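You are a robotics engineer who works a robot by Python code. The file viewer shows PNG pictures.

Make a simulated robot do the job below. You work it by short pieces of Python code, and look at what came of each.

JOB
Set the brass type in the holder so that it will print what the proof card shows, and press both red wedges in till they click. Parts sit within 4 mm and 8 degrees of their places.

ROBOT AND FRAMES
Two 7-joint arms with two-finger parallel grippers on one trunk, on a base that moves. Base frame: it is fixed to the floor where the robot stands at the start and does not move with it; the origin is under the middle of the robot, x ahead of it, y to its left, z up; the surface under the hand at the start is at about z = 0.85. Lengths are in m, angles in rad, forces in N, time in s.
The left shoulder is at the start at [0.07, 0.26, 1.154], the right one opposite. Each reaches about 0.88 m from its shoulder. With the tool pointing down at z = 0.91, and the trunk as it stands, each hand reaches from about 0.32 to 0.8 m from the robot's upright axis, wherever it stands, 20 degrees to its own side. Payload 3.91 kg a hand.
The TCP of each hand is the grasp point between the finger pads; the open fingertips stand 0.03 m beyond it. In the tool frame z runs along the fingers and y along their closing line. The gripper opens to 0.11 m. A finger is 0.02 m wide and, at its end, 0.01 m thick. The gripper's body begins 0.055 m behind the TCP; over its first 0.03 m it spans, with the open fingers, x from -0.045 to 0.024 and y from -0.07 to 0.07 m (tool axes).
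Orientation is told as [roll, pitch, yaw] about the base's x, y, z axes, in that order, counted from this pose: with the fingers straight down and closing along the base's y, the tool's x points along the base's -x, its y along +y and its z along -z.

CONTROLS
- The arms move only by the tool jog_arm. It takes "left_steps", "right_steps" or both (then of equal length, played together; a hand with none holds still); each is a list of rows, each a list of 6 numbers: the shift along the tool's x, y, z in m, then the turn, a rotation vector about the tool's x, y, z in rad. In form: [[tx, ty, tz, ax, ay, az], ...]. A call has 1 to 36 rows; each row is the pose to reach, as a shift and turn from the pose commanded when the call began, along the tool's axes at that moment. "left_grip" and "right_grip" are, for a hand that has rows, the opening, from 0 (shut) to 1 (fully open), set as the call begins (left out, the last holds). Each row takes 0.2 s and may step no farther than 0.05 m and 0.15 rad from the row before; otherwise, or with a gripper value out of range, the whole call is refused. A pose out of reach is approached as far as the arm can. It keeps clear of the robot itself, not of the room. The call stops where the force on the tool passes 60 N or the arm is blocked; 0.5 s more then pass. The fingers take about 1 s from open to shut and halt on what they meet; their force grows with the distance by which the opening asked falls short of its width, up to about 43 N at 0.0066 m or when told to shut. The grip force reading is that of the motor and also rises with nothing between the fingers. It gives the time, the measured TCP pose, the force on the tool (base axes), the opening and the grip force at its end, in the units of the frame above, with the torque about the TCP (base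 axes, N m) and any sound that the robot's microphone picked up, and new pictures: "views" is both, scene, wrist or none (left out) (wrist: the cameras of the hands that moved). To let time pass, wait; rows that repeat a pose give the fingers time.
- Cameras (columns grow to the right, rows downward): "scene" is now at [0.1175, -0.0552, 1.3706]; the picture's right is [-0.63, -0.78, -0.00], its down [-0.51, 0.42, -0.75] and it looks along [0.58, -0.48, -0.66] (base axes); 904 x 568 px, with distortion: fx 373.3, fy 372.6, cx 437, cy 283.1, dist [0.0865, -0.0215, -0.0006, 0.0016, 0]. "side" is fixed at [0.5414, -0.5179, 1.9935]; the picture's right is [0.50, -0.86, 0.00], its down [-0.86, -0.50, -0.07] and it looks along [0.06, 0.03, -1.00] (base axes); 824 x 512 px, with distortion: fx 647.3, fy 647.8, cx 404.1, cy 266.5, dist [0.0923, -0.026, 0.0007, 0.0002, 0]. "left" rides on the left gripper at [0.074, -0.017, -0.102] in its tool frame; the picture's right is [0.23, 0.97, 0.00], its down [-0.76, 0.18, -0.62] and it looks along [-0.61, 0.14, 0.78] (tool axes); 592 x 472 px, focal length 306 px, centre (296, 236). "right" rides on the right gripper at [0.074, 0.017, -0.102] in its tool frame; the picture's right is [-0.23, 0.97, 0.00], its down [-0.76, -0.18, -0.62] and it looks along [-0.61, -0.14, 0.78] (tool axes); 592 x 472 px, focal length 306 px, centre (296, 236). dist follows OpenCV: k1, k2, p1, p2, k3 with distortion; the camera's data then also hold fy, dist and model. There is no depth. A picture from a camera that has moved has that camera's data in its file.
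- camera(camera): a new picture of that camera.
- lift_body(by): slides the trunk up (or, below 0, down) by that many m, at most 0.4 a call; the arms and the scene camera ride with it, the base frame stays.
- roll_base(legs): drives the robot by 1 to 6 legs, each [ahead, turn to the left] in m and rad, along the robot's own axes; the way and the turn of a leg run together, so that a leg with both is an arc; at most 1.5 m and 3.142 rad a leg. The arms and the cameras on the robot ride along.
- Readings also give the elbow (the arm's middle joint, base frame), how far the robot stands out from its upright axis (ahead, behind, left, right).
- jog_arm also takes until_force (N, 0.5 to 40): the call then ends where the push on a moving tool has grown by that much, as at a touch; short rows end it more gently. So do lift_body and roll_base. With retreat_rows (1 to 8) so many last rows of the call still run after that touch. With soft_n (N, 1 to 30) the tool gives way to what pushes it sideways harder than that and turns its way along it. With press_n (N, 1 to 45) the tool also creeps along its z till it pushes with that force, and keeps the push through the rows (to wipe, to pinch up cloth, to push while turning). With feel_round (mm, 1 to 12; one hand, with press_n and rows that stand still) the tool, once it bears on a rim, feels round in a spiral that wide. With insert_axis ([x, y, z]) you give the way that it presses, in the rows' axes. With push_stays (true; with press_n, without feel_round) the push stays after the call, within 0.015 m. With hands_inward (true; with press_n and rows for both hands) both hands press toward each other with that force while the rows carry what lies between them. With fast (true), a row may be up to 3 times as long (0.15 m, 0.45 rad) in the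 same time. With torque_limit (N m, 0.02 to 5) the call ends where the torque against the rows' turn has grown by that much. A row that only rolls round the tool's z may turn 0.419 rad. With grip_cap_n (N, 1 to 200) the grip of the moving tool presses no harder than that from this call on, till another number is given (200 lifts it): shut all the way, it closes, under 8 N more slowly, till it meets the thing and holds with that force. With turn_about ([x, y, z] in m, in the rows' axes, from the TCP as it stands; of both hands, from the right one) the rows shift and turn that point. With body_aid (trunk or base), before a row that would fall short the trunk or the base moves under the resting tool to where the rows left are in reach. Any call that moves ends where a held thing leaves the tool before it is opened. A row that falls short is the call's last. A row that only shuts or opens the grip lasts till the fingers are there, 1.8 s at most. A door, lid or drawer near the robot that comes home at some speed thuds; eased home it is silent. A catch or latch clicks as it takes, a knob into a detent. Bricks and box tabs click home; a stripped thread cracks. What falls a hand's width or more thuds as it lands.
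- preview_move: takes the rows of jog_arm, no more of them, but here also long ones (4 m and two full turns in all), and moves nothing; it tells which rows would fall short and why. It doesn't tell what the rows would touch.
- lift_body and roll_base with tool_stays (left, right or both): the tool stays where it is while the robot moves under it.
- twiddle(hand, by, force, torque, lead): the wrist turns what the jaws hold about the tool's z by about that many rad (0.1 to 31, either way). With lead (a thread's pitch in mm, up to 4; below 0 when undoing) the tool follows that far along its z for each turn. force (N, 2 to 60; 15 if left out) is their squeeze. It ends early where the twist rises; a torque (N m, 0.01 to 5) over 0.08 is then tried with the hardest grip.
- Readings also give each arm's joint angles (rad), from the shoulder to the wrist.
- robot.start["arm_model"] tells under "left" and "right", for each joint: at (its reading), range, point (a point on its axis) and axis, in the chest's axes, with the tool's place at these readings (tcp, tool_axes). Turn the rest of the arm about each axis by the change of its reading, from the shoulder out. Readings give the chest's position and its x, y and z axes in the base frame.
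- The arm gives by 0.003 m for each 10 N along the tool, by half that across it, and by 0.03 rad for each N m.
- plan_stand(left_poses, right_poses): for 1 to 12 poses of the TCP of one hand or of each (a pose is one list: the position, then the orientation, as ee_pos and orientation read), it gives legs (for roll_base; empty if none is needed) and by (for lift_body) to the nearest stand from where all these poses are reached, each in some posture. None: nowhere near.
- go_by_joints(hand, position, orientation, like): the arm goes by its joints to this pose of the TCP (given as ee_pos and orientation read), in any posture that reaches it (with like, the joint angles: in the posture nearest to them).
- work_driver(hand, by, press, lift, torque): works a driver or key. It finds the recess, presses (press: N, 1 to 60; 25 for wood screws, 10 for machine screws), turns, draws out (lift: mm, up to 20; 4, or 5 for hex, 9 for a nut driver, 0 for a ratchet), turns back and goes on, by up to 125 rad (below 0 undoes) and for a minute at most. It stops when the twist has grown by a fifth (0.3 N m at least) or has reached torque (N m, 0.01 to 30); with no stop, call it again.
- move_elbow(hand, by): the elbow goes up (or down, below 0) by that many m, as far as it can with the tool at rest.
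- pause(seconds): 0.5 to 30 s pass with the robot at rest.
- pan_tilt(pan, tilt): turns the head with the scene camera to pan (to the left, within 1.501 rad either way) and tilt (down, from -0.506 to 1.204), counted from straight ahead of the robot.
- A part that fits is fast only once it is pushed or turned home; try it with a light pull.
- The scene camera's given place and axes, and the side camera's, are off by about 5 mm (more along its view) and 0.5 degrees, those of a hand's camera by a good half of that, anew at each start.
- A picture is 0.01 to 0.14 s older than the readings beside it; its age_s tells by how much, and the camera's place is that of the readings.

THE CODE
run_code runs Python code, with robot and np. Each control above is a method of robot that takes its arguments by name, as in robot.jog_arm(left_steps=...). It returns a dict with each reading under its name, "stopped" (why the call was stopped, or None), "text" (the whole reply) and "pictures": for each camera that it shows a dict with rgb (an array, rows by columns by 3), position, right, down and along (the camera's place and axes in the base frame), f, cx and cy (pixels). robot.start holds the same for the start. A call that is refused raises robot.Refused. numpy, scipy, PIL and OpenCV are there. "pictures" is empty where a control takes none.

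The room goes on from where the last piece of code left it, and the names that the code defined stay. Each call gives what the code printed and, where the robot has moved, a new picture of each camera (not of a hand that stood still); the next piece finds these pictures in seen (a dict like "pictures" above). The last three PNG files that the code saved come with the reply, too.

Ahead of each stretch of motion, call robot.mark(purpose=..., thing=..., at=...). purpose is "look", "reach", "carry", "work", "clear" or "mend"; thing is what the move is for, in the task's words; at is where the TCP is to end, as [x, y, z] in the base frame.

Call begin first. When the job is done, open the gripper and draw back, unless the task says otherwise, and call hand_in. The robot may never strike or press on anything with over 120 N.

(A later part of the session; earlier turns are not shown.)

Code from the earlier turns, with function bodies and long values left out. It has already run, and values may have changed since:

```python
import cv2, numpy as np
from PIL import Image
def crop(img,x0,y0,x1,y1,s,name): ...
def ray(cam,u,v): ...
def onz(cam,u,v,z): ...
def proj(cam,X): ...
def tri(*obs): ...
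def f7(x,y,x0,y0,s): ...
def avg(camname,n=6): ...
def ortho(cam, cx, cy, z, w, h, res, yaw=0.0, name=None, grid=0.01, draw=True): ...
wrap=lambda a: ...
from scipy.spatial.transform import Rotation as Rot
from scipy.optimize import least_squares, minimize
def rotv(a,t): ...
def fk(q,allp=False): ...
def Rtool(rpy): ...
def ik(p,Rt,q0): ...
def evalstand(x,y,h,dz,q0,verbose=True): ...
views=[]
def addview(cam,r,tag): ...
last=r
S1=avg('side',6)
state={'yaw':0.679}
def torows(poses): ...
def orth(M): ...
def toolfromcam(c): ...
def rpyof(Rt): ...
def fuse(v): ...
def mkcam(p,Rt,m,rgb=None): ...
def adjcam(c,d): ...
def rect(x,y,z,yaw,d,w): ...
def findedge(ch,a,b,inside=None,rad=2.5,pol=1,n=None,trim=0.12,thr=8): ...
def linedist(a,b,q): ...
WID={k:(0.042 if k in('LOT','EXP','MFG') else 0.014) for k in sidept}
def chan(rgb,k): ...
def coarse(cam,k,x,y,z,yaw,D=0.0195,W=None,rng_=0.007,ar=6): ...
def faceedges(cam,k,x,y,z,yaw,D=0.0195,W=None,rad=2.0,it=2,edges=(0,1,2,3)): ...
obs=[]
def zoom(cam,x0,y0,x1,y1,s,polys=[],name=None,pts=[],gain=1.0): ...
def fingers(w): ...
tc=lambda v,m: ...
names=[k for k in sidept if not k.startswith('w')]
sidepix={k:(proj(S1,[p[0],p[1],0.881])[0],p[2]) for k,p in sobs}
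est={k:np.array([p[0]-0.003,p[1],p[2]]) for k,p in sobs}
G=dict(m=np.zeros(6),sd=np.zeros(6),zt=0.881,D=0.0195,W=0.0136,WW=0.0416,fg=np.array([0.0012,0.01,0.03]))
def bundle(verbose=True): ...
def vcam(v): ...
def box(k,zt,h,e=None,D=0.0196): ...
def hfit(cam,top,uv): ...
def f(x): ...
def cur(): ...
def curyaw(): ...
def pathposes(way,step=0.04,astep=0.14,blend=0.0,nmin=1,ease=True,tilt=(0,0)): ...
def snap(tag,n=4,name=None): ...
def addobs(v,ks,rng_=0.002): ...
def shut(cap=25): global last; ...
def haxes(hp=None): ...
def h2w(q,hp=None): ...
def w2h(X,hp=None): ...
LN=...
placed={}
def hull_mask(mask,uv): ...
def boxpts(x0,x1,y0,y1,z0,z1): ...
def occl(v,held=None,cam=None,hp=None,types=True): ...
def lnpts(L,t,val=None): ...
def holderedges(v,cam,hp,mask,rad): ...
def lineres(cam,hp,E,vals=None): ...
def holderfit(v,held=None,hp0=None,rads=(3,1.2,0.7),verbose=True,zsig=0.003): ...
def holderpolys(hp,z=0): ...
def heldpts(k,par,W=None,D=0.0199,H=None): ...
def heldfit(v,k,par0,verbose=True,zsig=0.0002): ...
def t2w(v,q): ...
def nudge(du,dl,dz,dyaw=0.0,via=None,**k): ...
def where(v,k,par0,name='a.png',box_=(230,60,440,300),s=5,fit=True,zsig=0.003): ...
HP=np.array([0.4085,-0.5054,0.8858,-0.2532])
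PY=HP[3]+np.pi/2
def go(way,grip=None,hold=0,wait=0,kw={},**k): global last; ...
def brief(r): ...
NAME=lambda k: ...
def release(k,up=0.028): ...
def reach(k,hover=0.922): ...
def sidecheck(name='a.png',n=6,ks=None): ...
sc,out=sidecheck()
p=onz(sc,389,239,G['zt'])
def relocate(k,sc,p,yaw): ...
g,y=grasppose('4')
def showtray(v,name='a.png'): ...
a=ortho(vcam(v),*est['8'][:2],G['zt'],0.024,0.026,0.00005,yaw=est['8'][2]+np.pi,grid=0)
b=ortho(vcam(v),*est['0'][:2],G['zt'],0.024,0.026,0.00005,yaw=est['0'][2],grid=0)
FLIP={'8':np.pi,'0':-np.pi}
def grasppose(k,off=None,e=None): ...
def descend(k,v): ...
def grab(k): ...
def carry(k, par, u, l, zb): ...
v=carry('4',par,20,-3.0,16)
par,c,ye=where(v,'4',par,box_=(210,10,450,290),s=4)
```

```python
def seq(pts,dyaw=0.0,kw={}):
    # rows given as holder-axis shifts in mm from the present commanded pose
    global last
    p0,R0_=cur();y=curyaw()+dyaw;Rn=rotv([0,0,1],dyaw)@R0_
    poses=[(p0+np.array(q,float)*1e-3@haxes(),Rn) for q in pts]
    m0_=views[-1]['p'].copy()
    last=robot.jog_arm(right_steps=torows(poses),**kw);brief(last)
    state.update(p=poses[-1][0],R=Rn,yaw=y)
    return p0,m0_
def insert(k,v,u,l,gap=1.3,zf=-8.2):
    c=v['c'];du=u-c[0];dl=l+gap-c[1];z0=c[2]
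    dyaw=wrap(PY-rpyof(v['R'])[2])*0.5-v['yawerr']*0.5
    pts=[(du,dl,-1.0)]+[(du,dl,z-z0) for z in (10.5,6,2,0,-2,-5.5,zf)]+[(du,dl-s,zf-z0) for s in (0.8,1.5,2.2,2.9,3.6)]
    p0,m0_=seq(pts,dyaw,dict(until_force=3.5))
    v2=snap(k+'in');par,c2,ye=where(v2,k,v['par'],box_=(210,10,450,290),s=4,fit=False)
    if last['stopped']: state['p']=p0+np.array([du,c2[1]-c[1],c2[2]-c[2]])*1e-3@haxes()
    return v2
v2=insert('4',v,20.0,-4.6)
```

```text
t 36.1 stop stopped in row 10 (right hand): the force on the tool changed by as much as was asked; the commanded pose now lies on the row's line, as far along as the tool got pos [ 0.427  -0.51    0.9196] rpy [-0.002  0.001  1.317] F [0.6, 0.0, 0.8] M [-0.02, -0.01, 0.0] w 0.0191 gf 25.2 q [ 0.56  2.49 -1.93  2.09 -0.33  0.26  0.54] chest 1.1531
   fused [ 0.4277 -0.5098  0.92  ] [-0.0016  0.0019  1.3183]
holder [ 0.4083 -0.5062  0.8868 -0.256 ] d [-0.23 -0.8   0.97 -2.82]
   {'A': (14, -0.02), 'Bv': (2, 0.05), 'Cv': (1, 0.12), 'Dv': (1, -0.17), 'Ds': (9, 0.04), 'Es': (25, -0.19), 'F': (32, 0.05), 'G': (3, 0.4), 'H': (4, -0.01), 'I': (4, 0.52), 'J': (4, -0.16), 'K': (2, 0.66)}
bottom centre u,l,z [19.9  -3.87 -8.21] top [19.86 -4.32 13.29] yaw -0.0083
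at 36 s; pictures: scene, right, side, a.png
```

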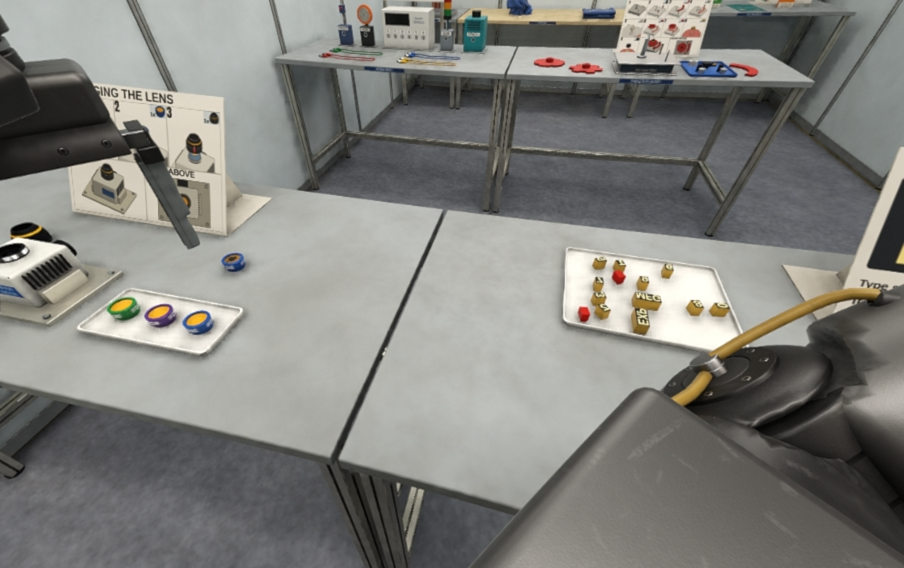

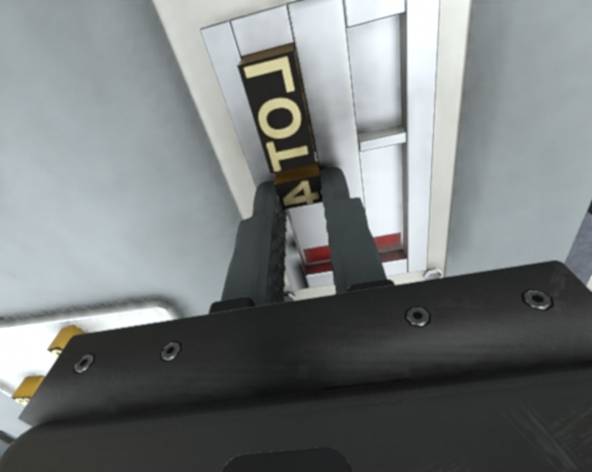

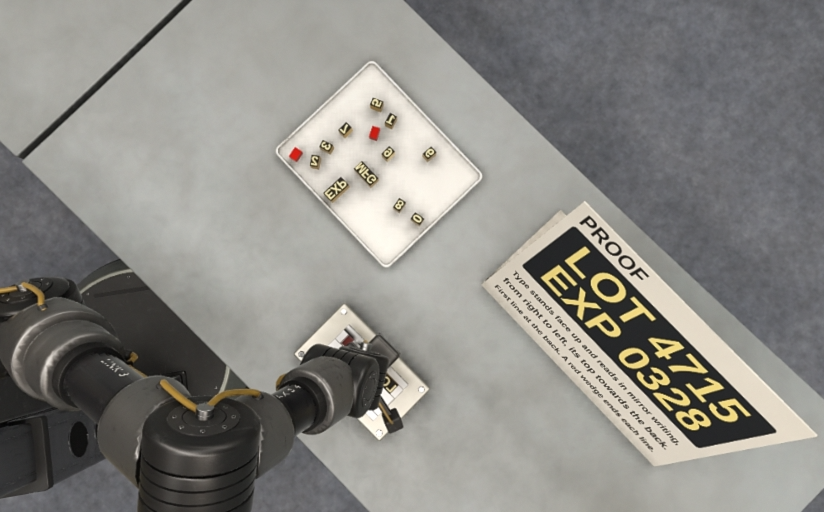

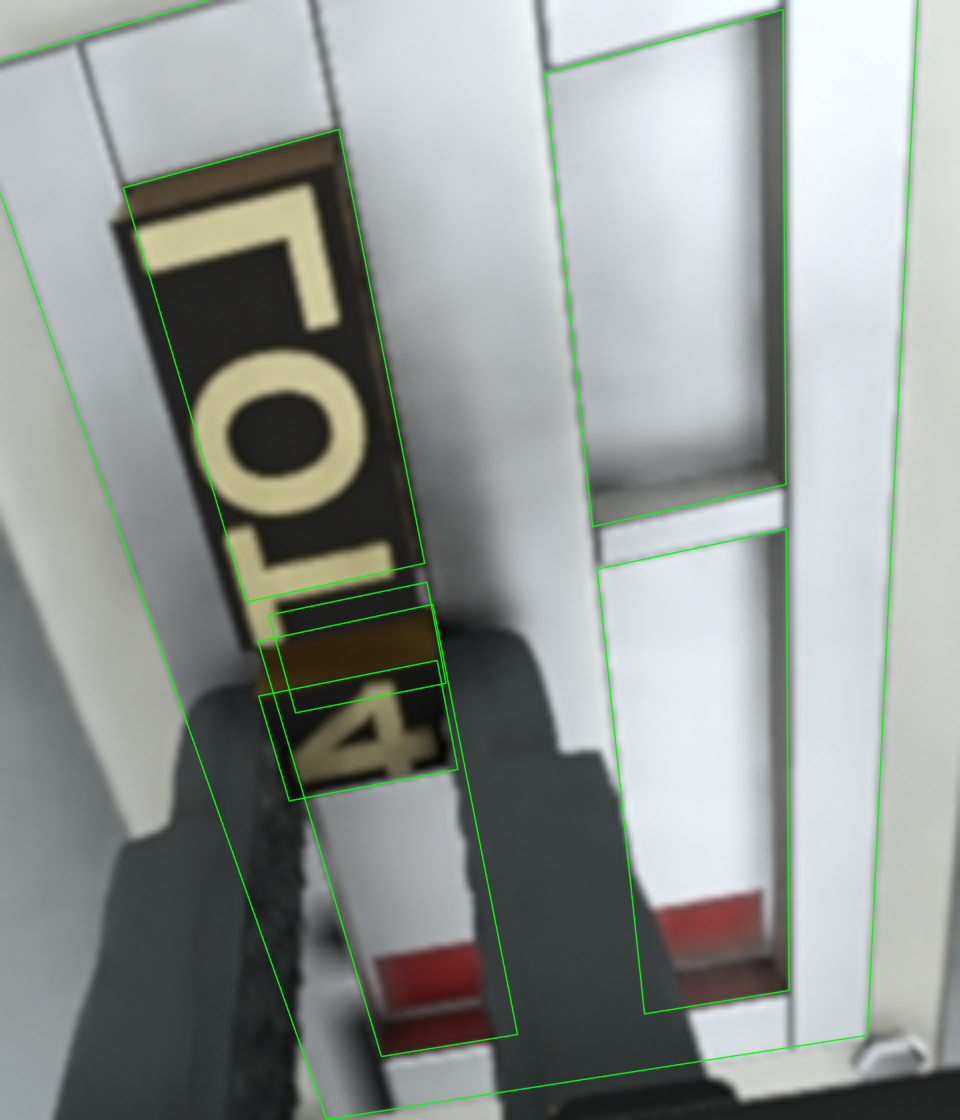

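```python
a=zoom(vcam(v),260,140,340,220,8,gain=1.8);b=zoom(vcam(v2),260,140,340,220,8,gain=1.8)
Image.fromarray(np.hstack([a,b])).save('a.png')
for vv in (v,v2):
    c=tc(vv,G['m']);uv=proj(c,heldpts('4',v['par']));red=vv['rgb'][...,0].astype(np.float32)
    for i,j in((0,1),(2,3)):
        q=findedge(red,uv[i],uv[j],uv[:4].mean(0),rad=2,thr=4);print(i,j,linedist(uv[i],uv[j],q).round(1))
```

```text
0 1 [ 0.7  0.7  0.6  0.6  0.6  0.6  0.6  0.5  0.5  0.4  0.4  0.3  0.4  0.5  0.4  0.4  0.3  0.1 -0.  -0.2 -0.3 -0.3 -0.2 -0.2  0.   0.2  0.3  0.3  0.3  0.2]
2 3 [ 0.9  0.8  0.8  0.8  0.7  0.4  0.1 -0.   0.1  0.1  0.2  0.5  0.7  0.8  0.7  0.5  0.6  0.7  0.7  0.6  0.6  0.6  0.7  0.6  0.6  0.6  0.6  0.5]
0 1 [ 0.4  0.4  0.5  0.5  0.5  0.4  0.4  0.4  0.3  0.3  0.3  0.3  0.3  0.3  0.3  0.3  0.3  0.1 -0.1 -0.2 -0.3 -0.2 -0.1  0.   0.1  0.2  0.3  0.3  0.3  0.2]
2 3 [0.9 0.8 0.8 0.8 0.7 0.5 0.2 0.  0.2 0.2 0.3 0.5 0.7 0.8 0.7 0.6 0.6 0.7 0.7 0.6 0.5 0.6 0.7 0.6 0.5 0.6 0.5 0.5]
at 36 s; pictures: a.png
```

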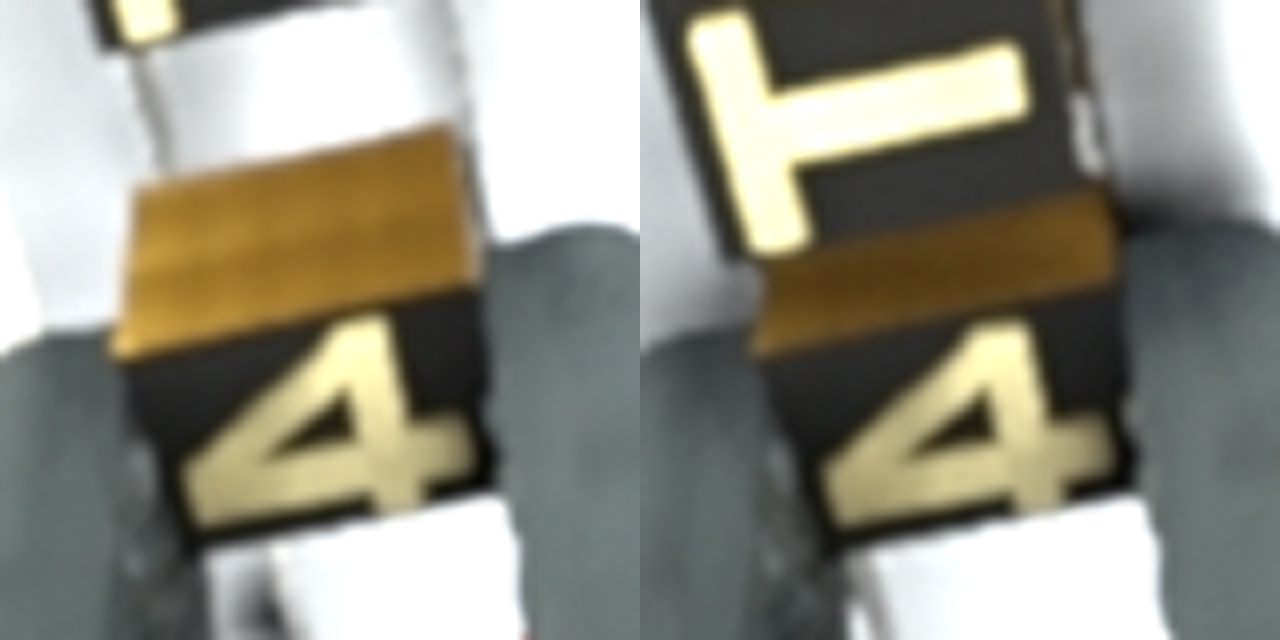

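```python
def still(k):
    sc,out=sidecheck(None,3,[k]);d=out[k][:3]-est[k]
    assert np.linalg.norm(d[:2])<0.0015 and abs(d[2])<0.06,'moved?'
    im=ortho(sc,*est[k][:2],G['zt'],0.012,0.018,0.001,yaw=est[k][2],grid=0);assert im[...,2].mean()<150,'gone?'
def setcheck(v,ks,name='b.png'):
    hp=holderfit(v,verbose=False);cam=mkcam(v['p'],v['R'],G['m'],v['rgb'])
    im=ortho(cam,*hp[:2],hp[2]+0.0132,0.16,0.10,0.000125,yaw=hp[3],grid=0).copy()
    for k in ks:
        u,l=placed[k];w=WID[k]*500
        cv2.rectangle(im,(int(640-(l+w)*8),int(400-(u+10)*8)),(int(640-(l-w)*8),int(400-(u-10)*8)),(0,255,0),1)
    Image.fromarray(im).save(name)
release('4');placed['4']=(20,-4.4)
v=snap('4left',3);setcheck(v,placed)
still('7')
v=reach('7',0.920);addobs(v,['7']);showtray(v)
```

```text
t 37.8 stop None pos [ 0.4279 -0.5095  0.9464] rpy [0.    0.002 1.317] F [-0.8, 0.1, 0.6] M [0.01, 0.0, -0.02] w 0.026 gf 0.1 q [ 0.51  2.55 -1.89  2.1  -0.34  0.32  0.54] chest 1.1531
   rows 5 cmd [ 0.4277 -0.5101  0.9476] 1.324
   fused [ 0.4282 -0.5093  0.9469] [-0.0005  0.0023  1.3176]
7 [ 0.7567 -0.2685  2.9015  0.0213  0.0141] d [-0.5  0.2 -0. ] [5, 8, 5, 8] 0.19
t 43.1 stop None pos [ 0.7568 -0.2777  0.9179] rpy [-0.001 -0.005 -1.814] F [-0.9, 0.4, 0.3] M [0.01, 0.01, -0.01] w 0.026 gf 0.0 q [-0.49  2.33 -0.62  1.76 -0.29  0.48 -1.74] chest 1.1536
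   rows 24 cmd [ 0.756  -0.2735  0.92  ] 4.473
   fused [ 0.7576 -0.2766  0.9179] [-0.0007 -0.0039 -1.813 ]
   7hover 7 75 [ 0.7574 -0.2693  2.9082  0.0194  0.0134] d [ 0.24 -0.69  0.33] [16, 26, 16, 24] 0.08
at 43 s; pictures: scene, right, side, b.png, a.png
```

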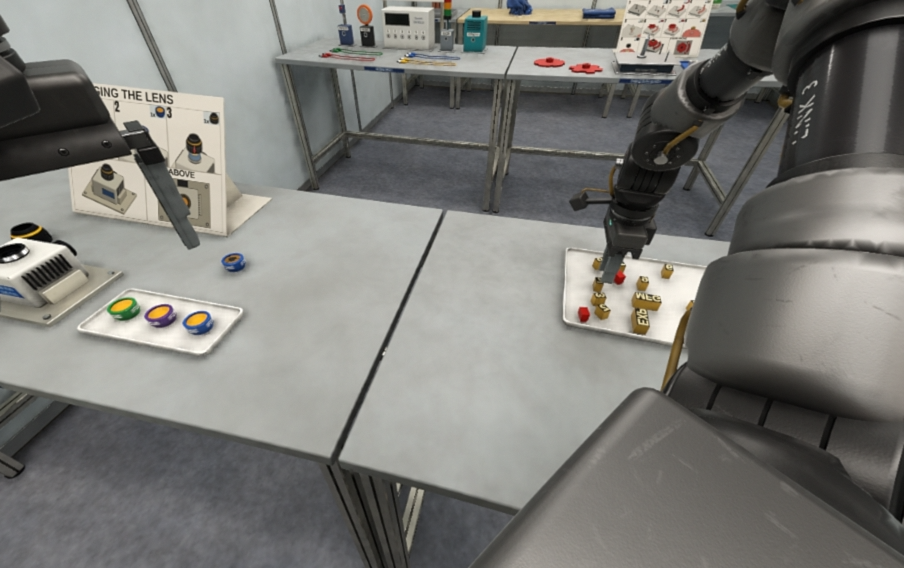

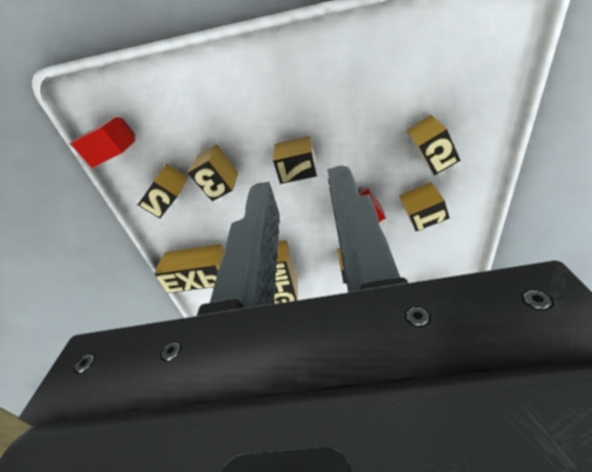

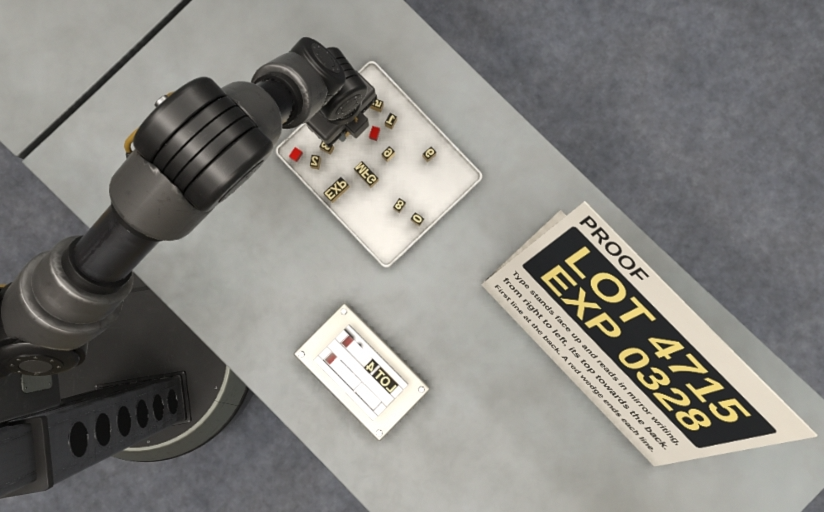

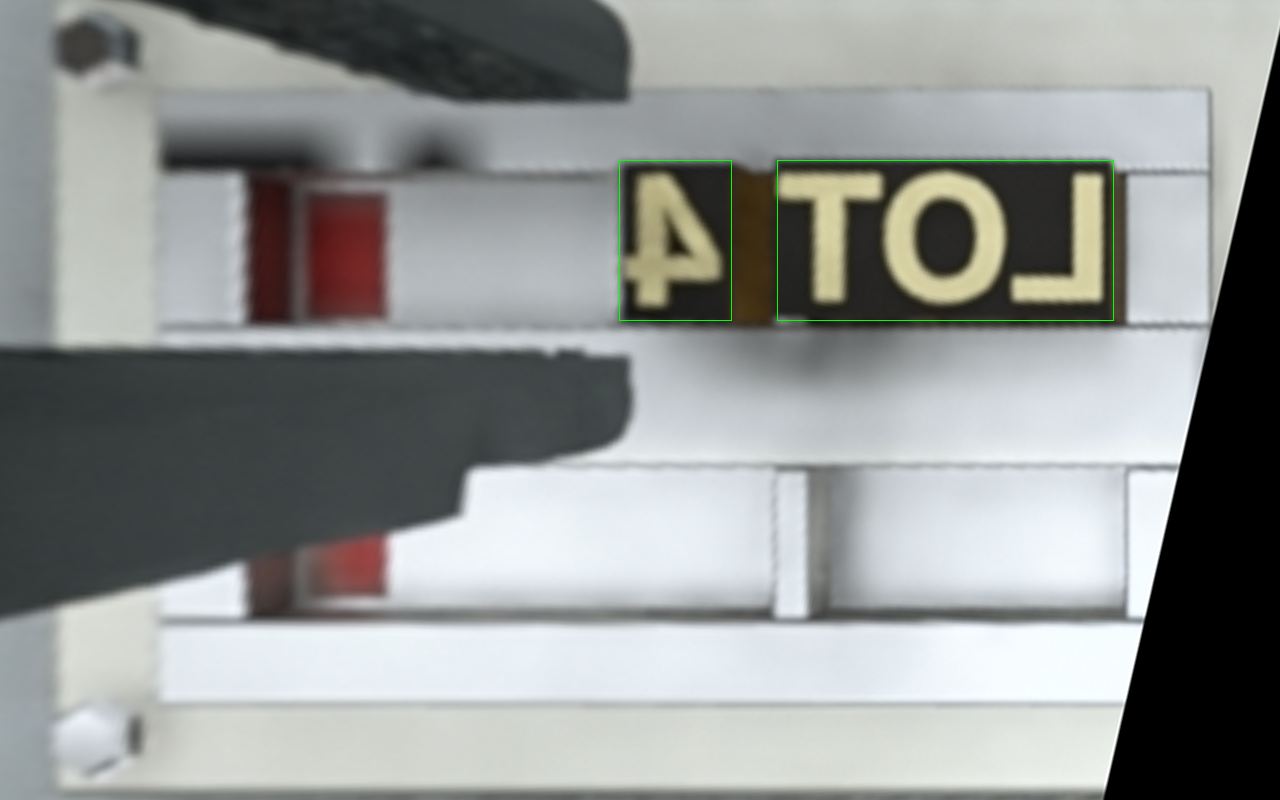

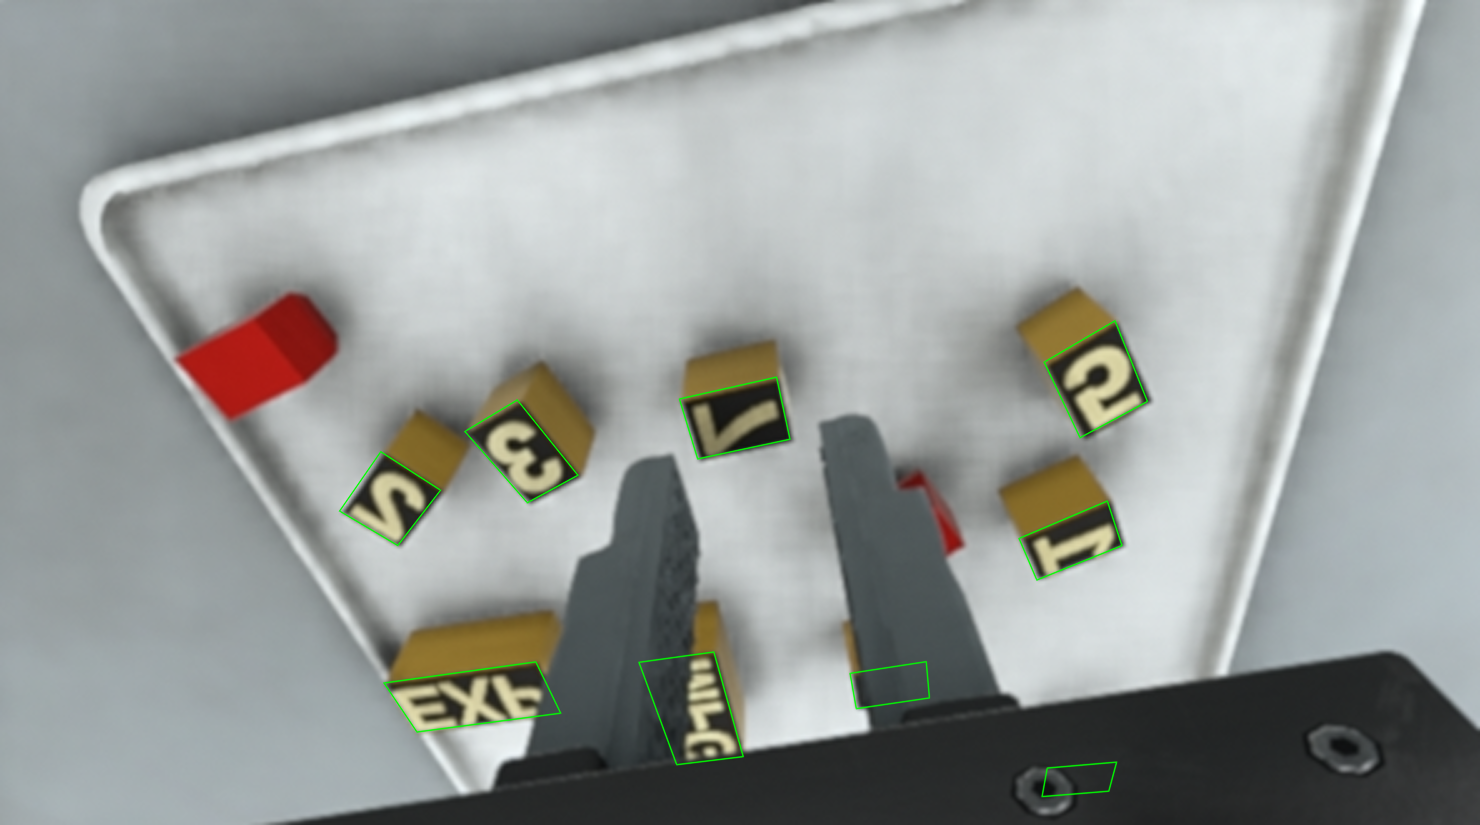

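```python
addobs(v,['1','5','3','2']);bundle(False);print(G['m'].round(4),round(G['zt'],4))
def printview(v,ks,name):
    Image.fromarray(np.hstack([ortho(vcam(v),*est[k][:2],G['zt'],WID[k]+0.008,0.026,0.0001,yaw=est[k][2]+FLIP.get(k,0),grid=0)[:,::-1] for k in ks])).save(name)
printview(v,['7','1','5','3','2','EXP'],'a.png')
zoom(vcam(v),60,100,150,180,11,name='b.png',gain=1.3)
def resync(v,dyaw=0.0,gain=1.0):
    state['p']=state['p']+(v['p']-state['p'])*gain;state['R']=rotv([0,0,1],dyaw)@state['R'];curyaw()
resync(v,-0.006)
```

```text
7hover 1 53 [ 0.8115 -0.3304  3.1842  0.0196  0.0135] d [ 0.65 -0.51 -0.65] [11, 25, 12, 24] 0.32
   7hover 5 64 [ 0.8241 -0.2946 -1.3997  0.0199  0.0136] d [ 0.63 -0.88  1.52] [20, 22, 21, 23] 0.12
   7hover 3 57 [ 0.7145 -0.256   1.6078  0.0195  0.0139] d [ 0.27 -0.64 -0.71] [16, 25, 15, 25] 0.16
   7hover 2 47 [ 0.6817 -0.2523  3.4971  0.02    0.0135] d [ 0.03 -0.75 -0.26] [17, 19, 18, 19] 0.07
[ 0.001  -0.0035  0.0024 -0.0034  0.0025 -0.0005] 0.8758
at 43 s; pictures: a.png, b.png
```

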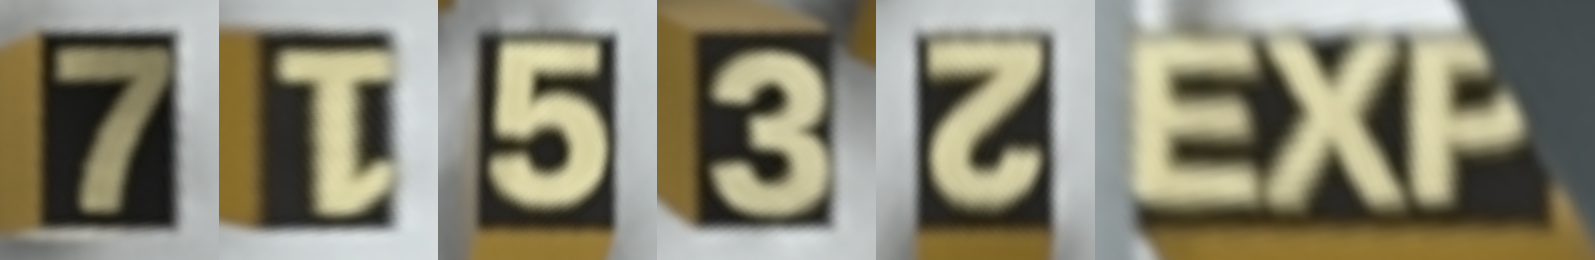

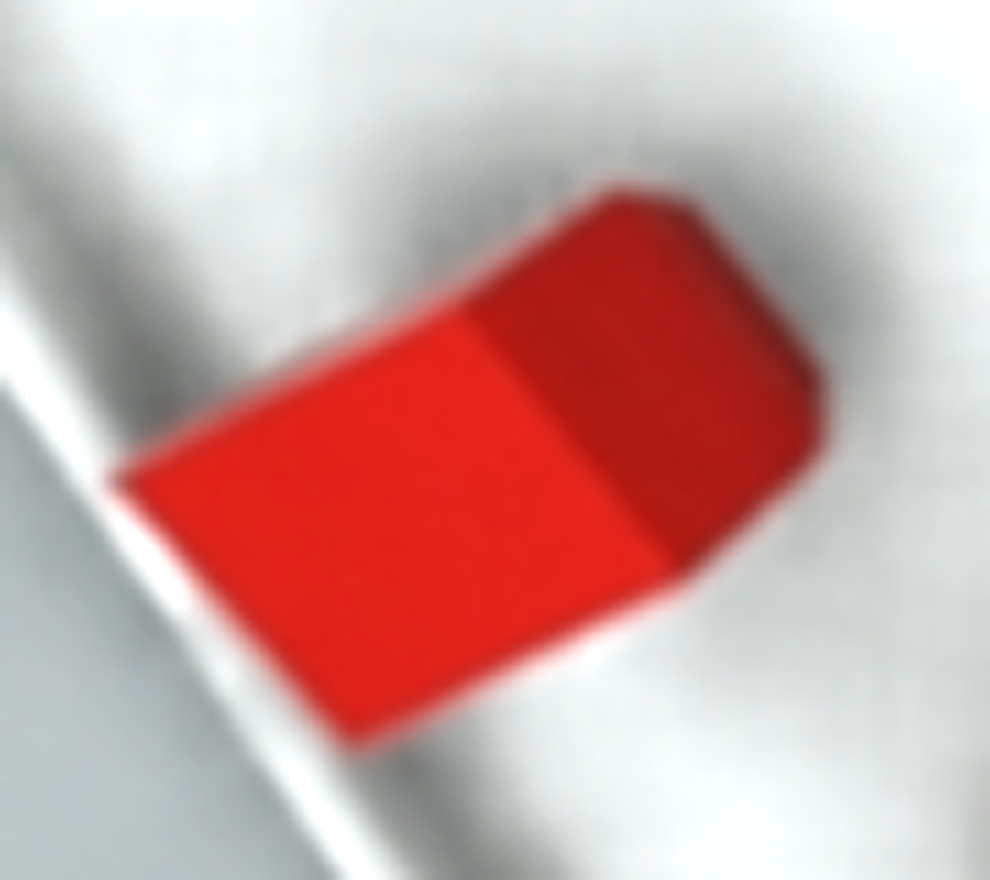

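```python
FLIP.update({'1':-np.pi,'2':-np.pi})
HP=np.array([0.4084,-0.5057,0.8863,-0.255]);PY=HP[3]+np.pi/2
descend('7',v);par=grab('7')
v=carry('7',par,20,11.5,17)
par,c,ye=where(v,'7',par,box_=(210,10,450,290),s=4)
```

```text
correction [ -1.2   2.7 -22.5] 0.008
t 44.2 stop None pos [ 0.756  -0.2735  0.8966] rpy [ 0.001 -0.003 -1.807] F [-0.6, -0.4, -0.7] M [0.0, 0.01, 0.02] w 0.026 gf 0.2 q [-0.54  2.3  -0.59  1.75 -0.28  0.44 -1.74] chest 1.1536
   rows 4 cmd [ 0.7564 -0.274   0.8953] 4.475
t 45.0 stop None pos [ 0.7555 -0.2736  0.8964] rpy [ 0.001 -0.003 -1.807] F [-0.8, -0.2, 1.0] M [0.0, -0.01, 0.02] w 0.0191 gf 21.9 q [-0.54  2.3  -0.59  1.75 -0.28  0.44 -1.74] chest 1.1536
   EXTRA {'right_mean force': [-0.05, 0.15, 0.22]}
   fused [ 0.7565 -0.2732  0.8969] [ 0.0001 -0.003  -1.8069]
held 7 [ 4.19 -0.19 21.25  0.39 -0.08] [(29, 0.23), (28, 0.62), (0, 0), (26, 0.16), (13, -0.32), (13, 0.27)]
t 50.5 stop None pos [ 0.4307 -0.4944  0.9481] rpy [0.001 0.002 1.317] F [0.0, 0.0, 0.1] M [0.02, -0.02, -0.03] w 0.0191 gf 21.8 q [ 0.46  2.55 -1.87  2.15 -0.29  0.3   0.58] chest 1.1535
   rows 25 cmd [ 0.4315 -0.4955  0.9461] 1.316
   fused [ 0.4322 -0.4937  0.9486] [0.0004 0.0018 1.3176]
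held 7 [ 4.13 -0.15 21.34  0.4  -1.11] [(29, 0.21), (28, 0.51), (0, 0), (26, 0.13), (13, -0.04), (13, 0.04)]
holder [ 0.4091 -0.5055  0.8875 -0.2566] d [ 0.7   0.17  1.17 -1.58]
   {'A': (13, -0.04), 'Ev': (2, -0.04), 'Ds': (14, 0.1), 'Es': (22, -0.07), 'F': (28, -0.0), 'I': (4, 0.0), 'J': (4, -0.65), 'K': (3, 0.09)}
bottom centre u,l,z [19.46 13.49 18.34] top [19.47 13.11 39.84] yaw -0.0036
at 51 s; pictures: scene, right, side, a.png
```

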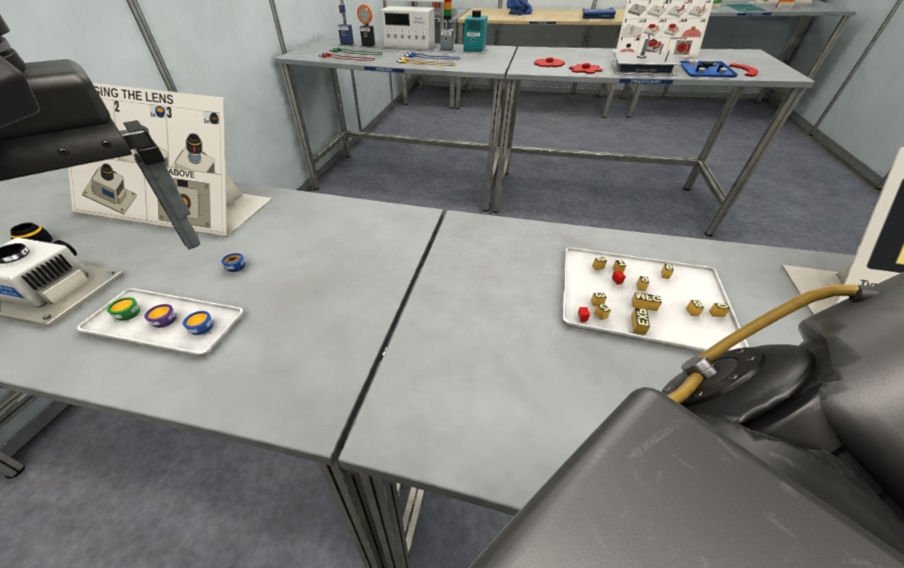

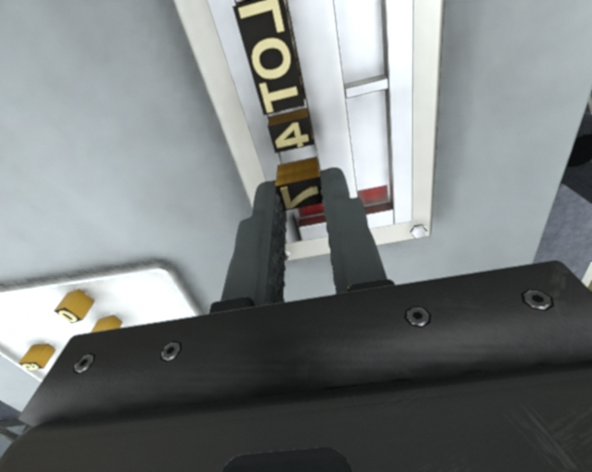

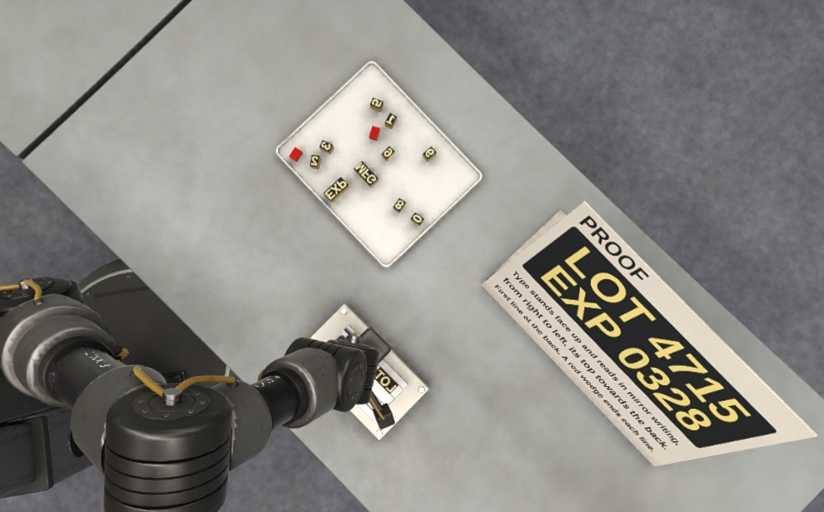

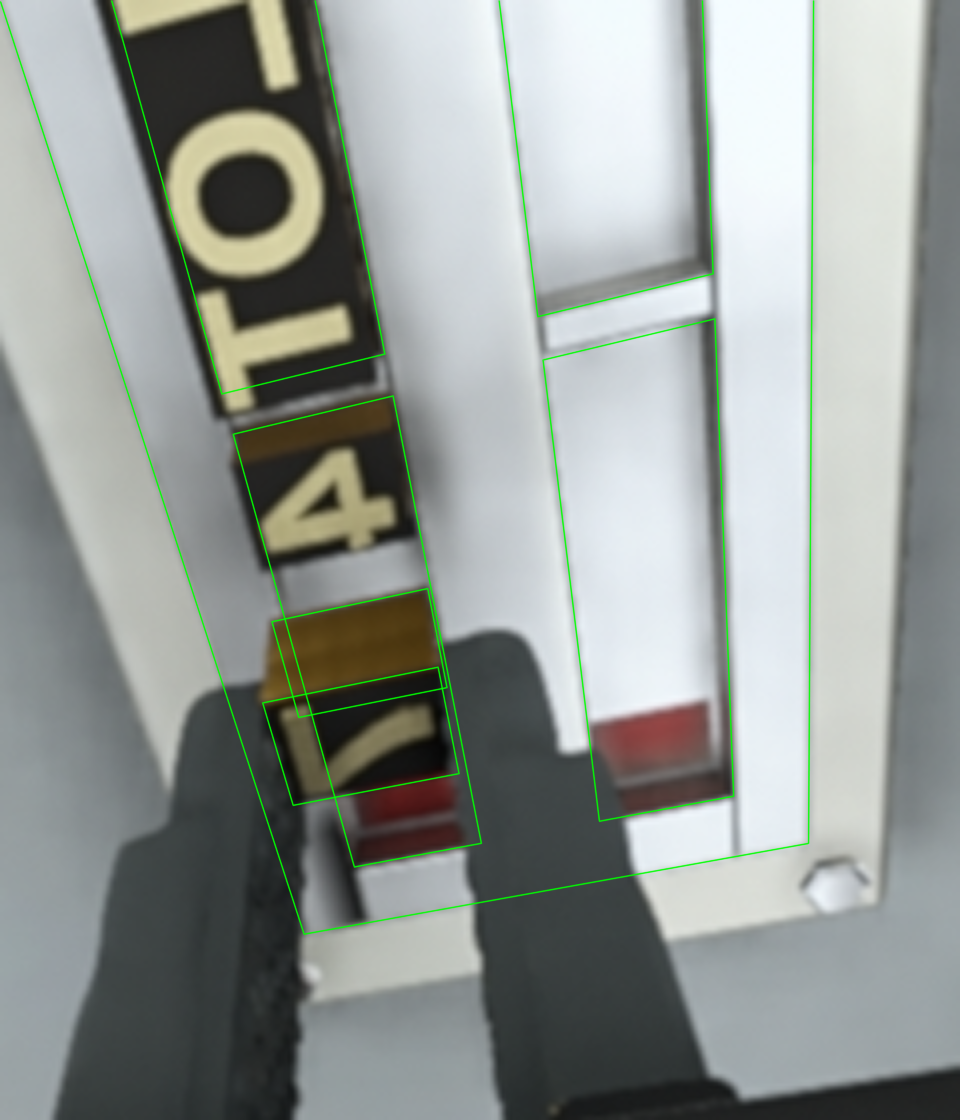

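```python
def refit_lines():
    vs=[w for w in views if 'HE' in w];nm=list(LN);x0=np.r_[[LN[n][1]*1e-3 for n in nm],np.concatenate([np.r_[w['hp'],0,0] for w in vs])]
    ix=lambda n:nm.index(n)
    def f(x):
        vals={n:x[i]*1e3 for i,n in enumerate(nm)};hs=x[len(nm):].reshape(-1,6)
        res=[(x[:len(nm)]-x0[:len(nm)])/0.001,[(vals['Bv']+vals['Cv']-40)/0.02,(vals['Dv']+vals['Ev']+40)/0.02,(vals['H']+vals['I']+76.4)/0.02]]
        for w,h in zip(vs,hs):
            cam=mkcam(w['p'],Rot.from_rotvec([h[4],h[5],0]).as_matrix()@w['R'],G['m'])
            res+=[np.concatenate(list(lineres(cam,h[:4],w['HE'],vals).values()))/0.3,h[4:]/0.001]
        return np.concatenate(res)
    s=least_squares(f,x0,loss='soft_l1',x_scale=1e-3,max_nfev=20)
    for i,n in enumerate(nm):LN[n][1]=s.x[i]*1e3
    print({n:round(LN[n][1],2) for n in nm});hs=s.x[len(nm):].reshape(-1,6);print(hs.round(4));return hs
hs=refit_lines();HP=hs[:,:4].mean(0);PY=HP[3]+np.pi/2
par,c,ye=where(v,'7',v['par'],fit=False,name=None)
def facein(v,k):
    cam=mkcam(v['p'],v['R'],G['m'],v['rgb']);hp=v['hp'];X=h2w([*placed[k],13.0],hp)
    p,E,rms=faceedges(cam,k,X[0],X[1],X[2],hp[3],D=0.0198,W=WID[k]-0.0002)
    q=w2h([p[0],p[1],X[2]],hp);print('  set',k,'u,l',q[:2].round(2),'yaw',round(np.degrees(p[2]-hp[3]),1),'D,W',(p[3:]*1e3).round(1),'left edge',round(q[1]+p[4]*500,2),[len(e) for e in E]);return q,p
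facein(v,'4')
v2=insert('7',v,20.0,9.5)
```

```text
{'A': np.float64(41.81), 'Bv': np.float64(30.4), 'Cv': np.float64(9.6), 'Dv': np.float64(-9.61), 'Ev': np.float64(-30.39), 'Ds': np.float64(-9.33), 'Es': np.float64(-30.74), 'F': np.float64(-41.69), 'G': np.float64(-71.06), 'H': np.float64(-59.87), 'I': np.float64(-16.53), 'J': np.float64(-12.13), 'K': np.float64(59.55), 'L': np.float64(71.6)}
[[ 0.4087 -0.506   0.8868 -0.2541  0.0003 -0.0001]
 [ 0.4081 -0.5063  0.887  -0.2554  0.0002  0.0003]
 [ 0.4085 -0.5055  0.8866 -0.2549  0.0004  0.0004]
 [ 0.4083 -0.506   0.8873 -0.2569  0.0001 -0.    ]
 [ 0.4082 -0.5062  0.8876 -0.256  -0.0001  0.0003]
 [ 0.4088 -0.5063  0.887  -0.2569  0.0001 -0.0002]
 [ 0.409  -0.5059  0.8883 -0.2566 -0.0001 -0.0003]]
holder [ 0.409  -0.5058  0.8883 -0.2566] d [ 0.49  0.19  1.06 -0.8 ]
   {'A': (13, -0.02), 'Ev': (2, 0.04), 'Ds': (14, 0.01), 'Es': (22, 0.06), 'F': (28, -0.06), 'I': (4, 0.04), 'J': (4, -0.03), 'K': (3, -0.04)}
bottom centre u,l,z [19.47 13.81 17.53] top [19.48 13.43 39.03] yaw -0.0036
  set 4 u,l [19.36 -4.85] yaw -0.1 D,W [20.7 13.7] left edge 1.98 [18, 28, 18, 27]
t 53.7 stop stopped in row 13 (right hand): the force on the tool changed by as much as was asked; the commanded pose now lies on the row's line, as far along as the tool got pos [ 0.4299 -0.4988  0.9227] rpy [ 0.    -0.005  1.32 ] F [0.2, 0.6, -0.4] M [0.05, 0.01, -0.03] w 0.0191 gf 22.0 q [ 0.51  2.49 -1.92  2.12 -0.28  0.25  0.57] chest 1.1535
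   fused [ 0.4311 -0.4988  0.9217] [-0.0006 -0.0037  1.3201]
holder [ 0.4081 -0.5071  0.8876 -0.2564] d [-0.38 -1.1   0.4  -0.57]
   {'A': (16, -0.01), 'Ev': (2, -0.01), 'Ds': (11, 0.02), 'Es': (23, -0.02), 'F': (29, 0.02), 'I': (4, 0.03), 'J': (4, -0.05), 'K': (2, 0.0)}
bottom centre u,l,z [20.25 10.26 -8.72] top [20.24  9.77 12.77] yaw -0.0013
at 54 s; pictures: scene, right, side, a.png
```

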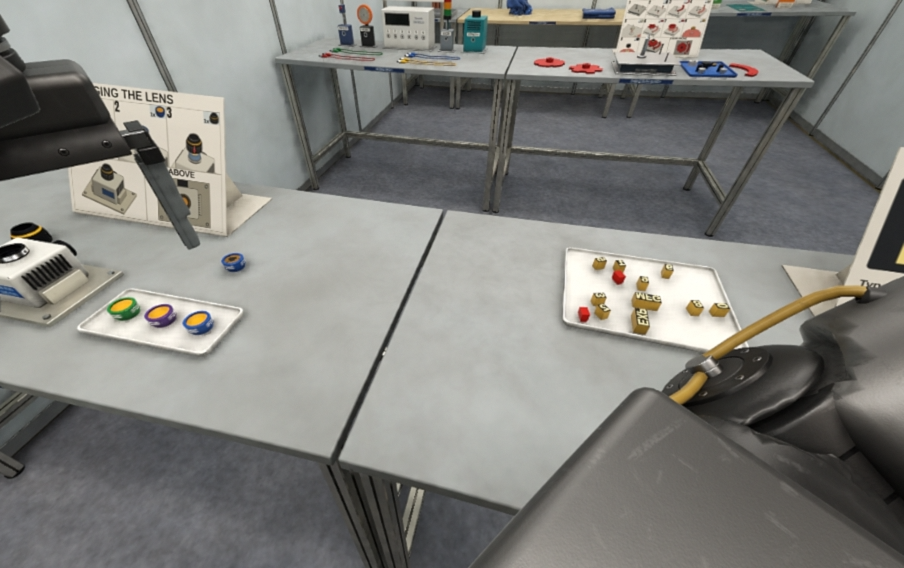

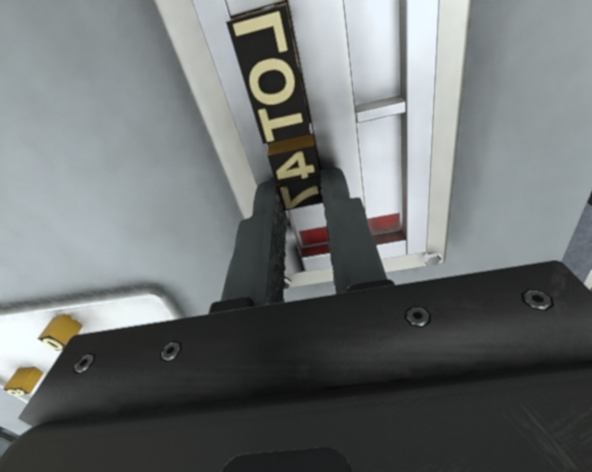

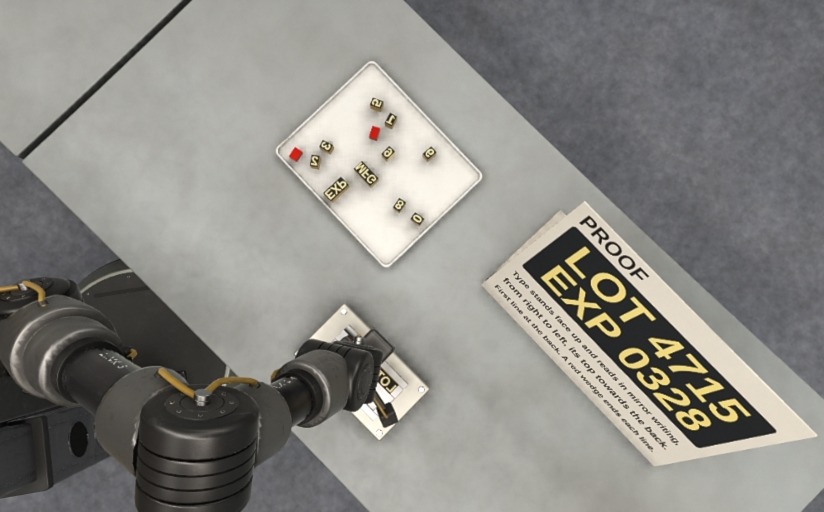

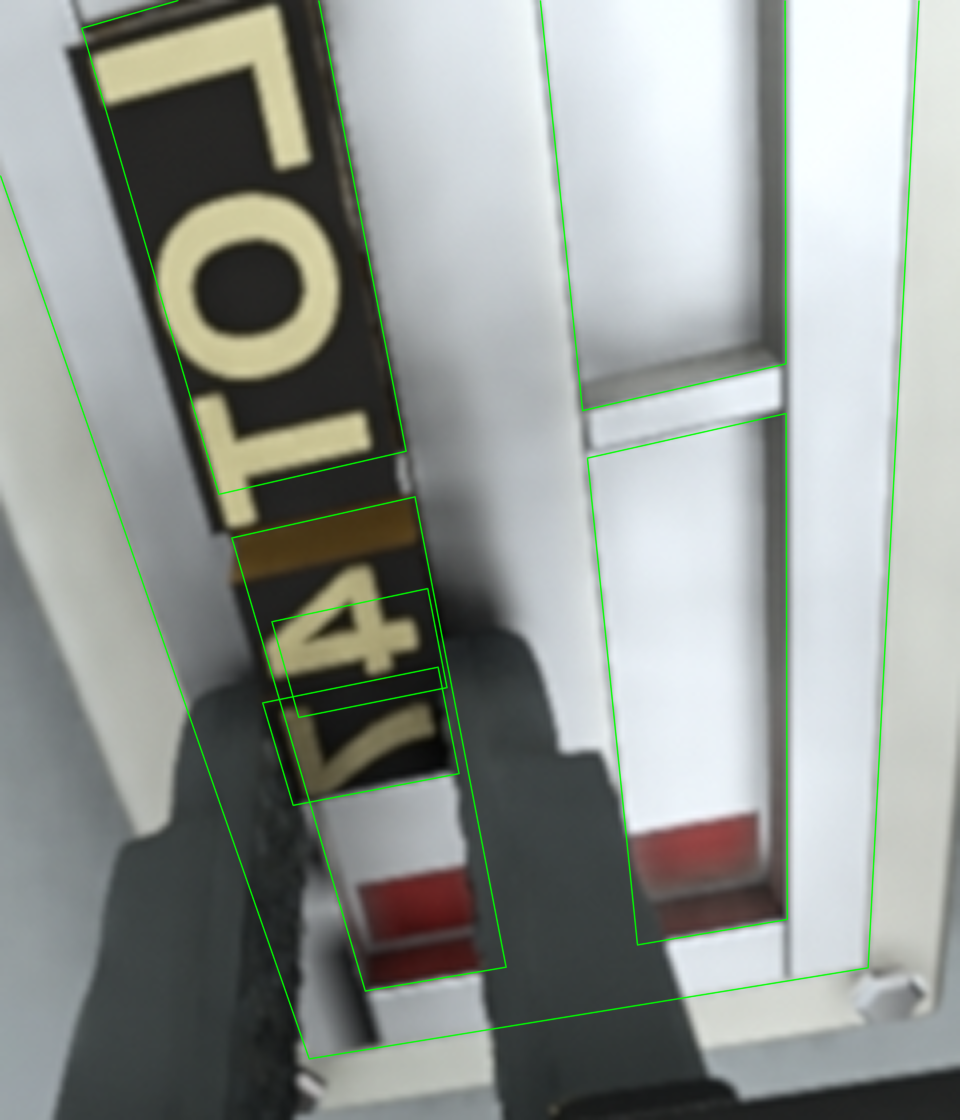

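```python
V={w['tag']:w for w in views}
a=zoom(vcam(V['LOTmid']),340,98,388,142,12,gain=1.2);b=zoom(vcam(V['rolled']),138,70,186,114,12,gain=1.2)
c_=zoom(S1,358,105,406,149,12,gain=1.2)
Image.fromarray(np.hstack([a,b,c_])).save('a.png')
cam=vcam(V['7hover'])
for z in (0.872,0.874,0.876):
    Q=np.array([onz(cam,*f7(*q,60,100,11),z) for q in [(103,481),(463,300),(685,585),(355,757)]])
    print(z,Q.mean(0).round(4),[round(float(np.linalg.norm(Q[i]-Q[(i+1)%4])*1e3),1) for i in range(4)],np.arctan2(*(Q[1]+Q[2]-Q[0]-Q[3])[[1,0]]),(proj(vcam(V['LOTmid']),Q)-[340,98]+.5).round(2).ravel()*12)
```

```text
0.872 [ 0.6739 -0.2161  0.872 ] [20.7, 13.8, 20.3, 14.5] -0.05927240117841484 [403.68 427.8  131.76 348.84 214.08 153.48 492.24 226.08]
0.874 [ 0.6755 -0.2159  0.874 ] [20.4, 13.6, 20.0, 14.3] -0.0592724011784144 [386.28 433.68 116.04 355.32 197.28 161.64 473.52 233.52]
0.876 [ 0.6771 -0.2158  0.876 ] [20.2, 13.4, 19.7, 14.1] -0.05927240117841408 [368.64 439.56 100.08 361.92 180.12 169.92 454.68 241.2 ]
at 54 s; pictures: a.png
```

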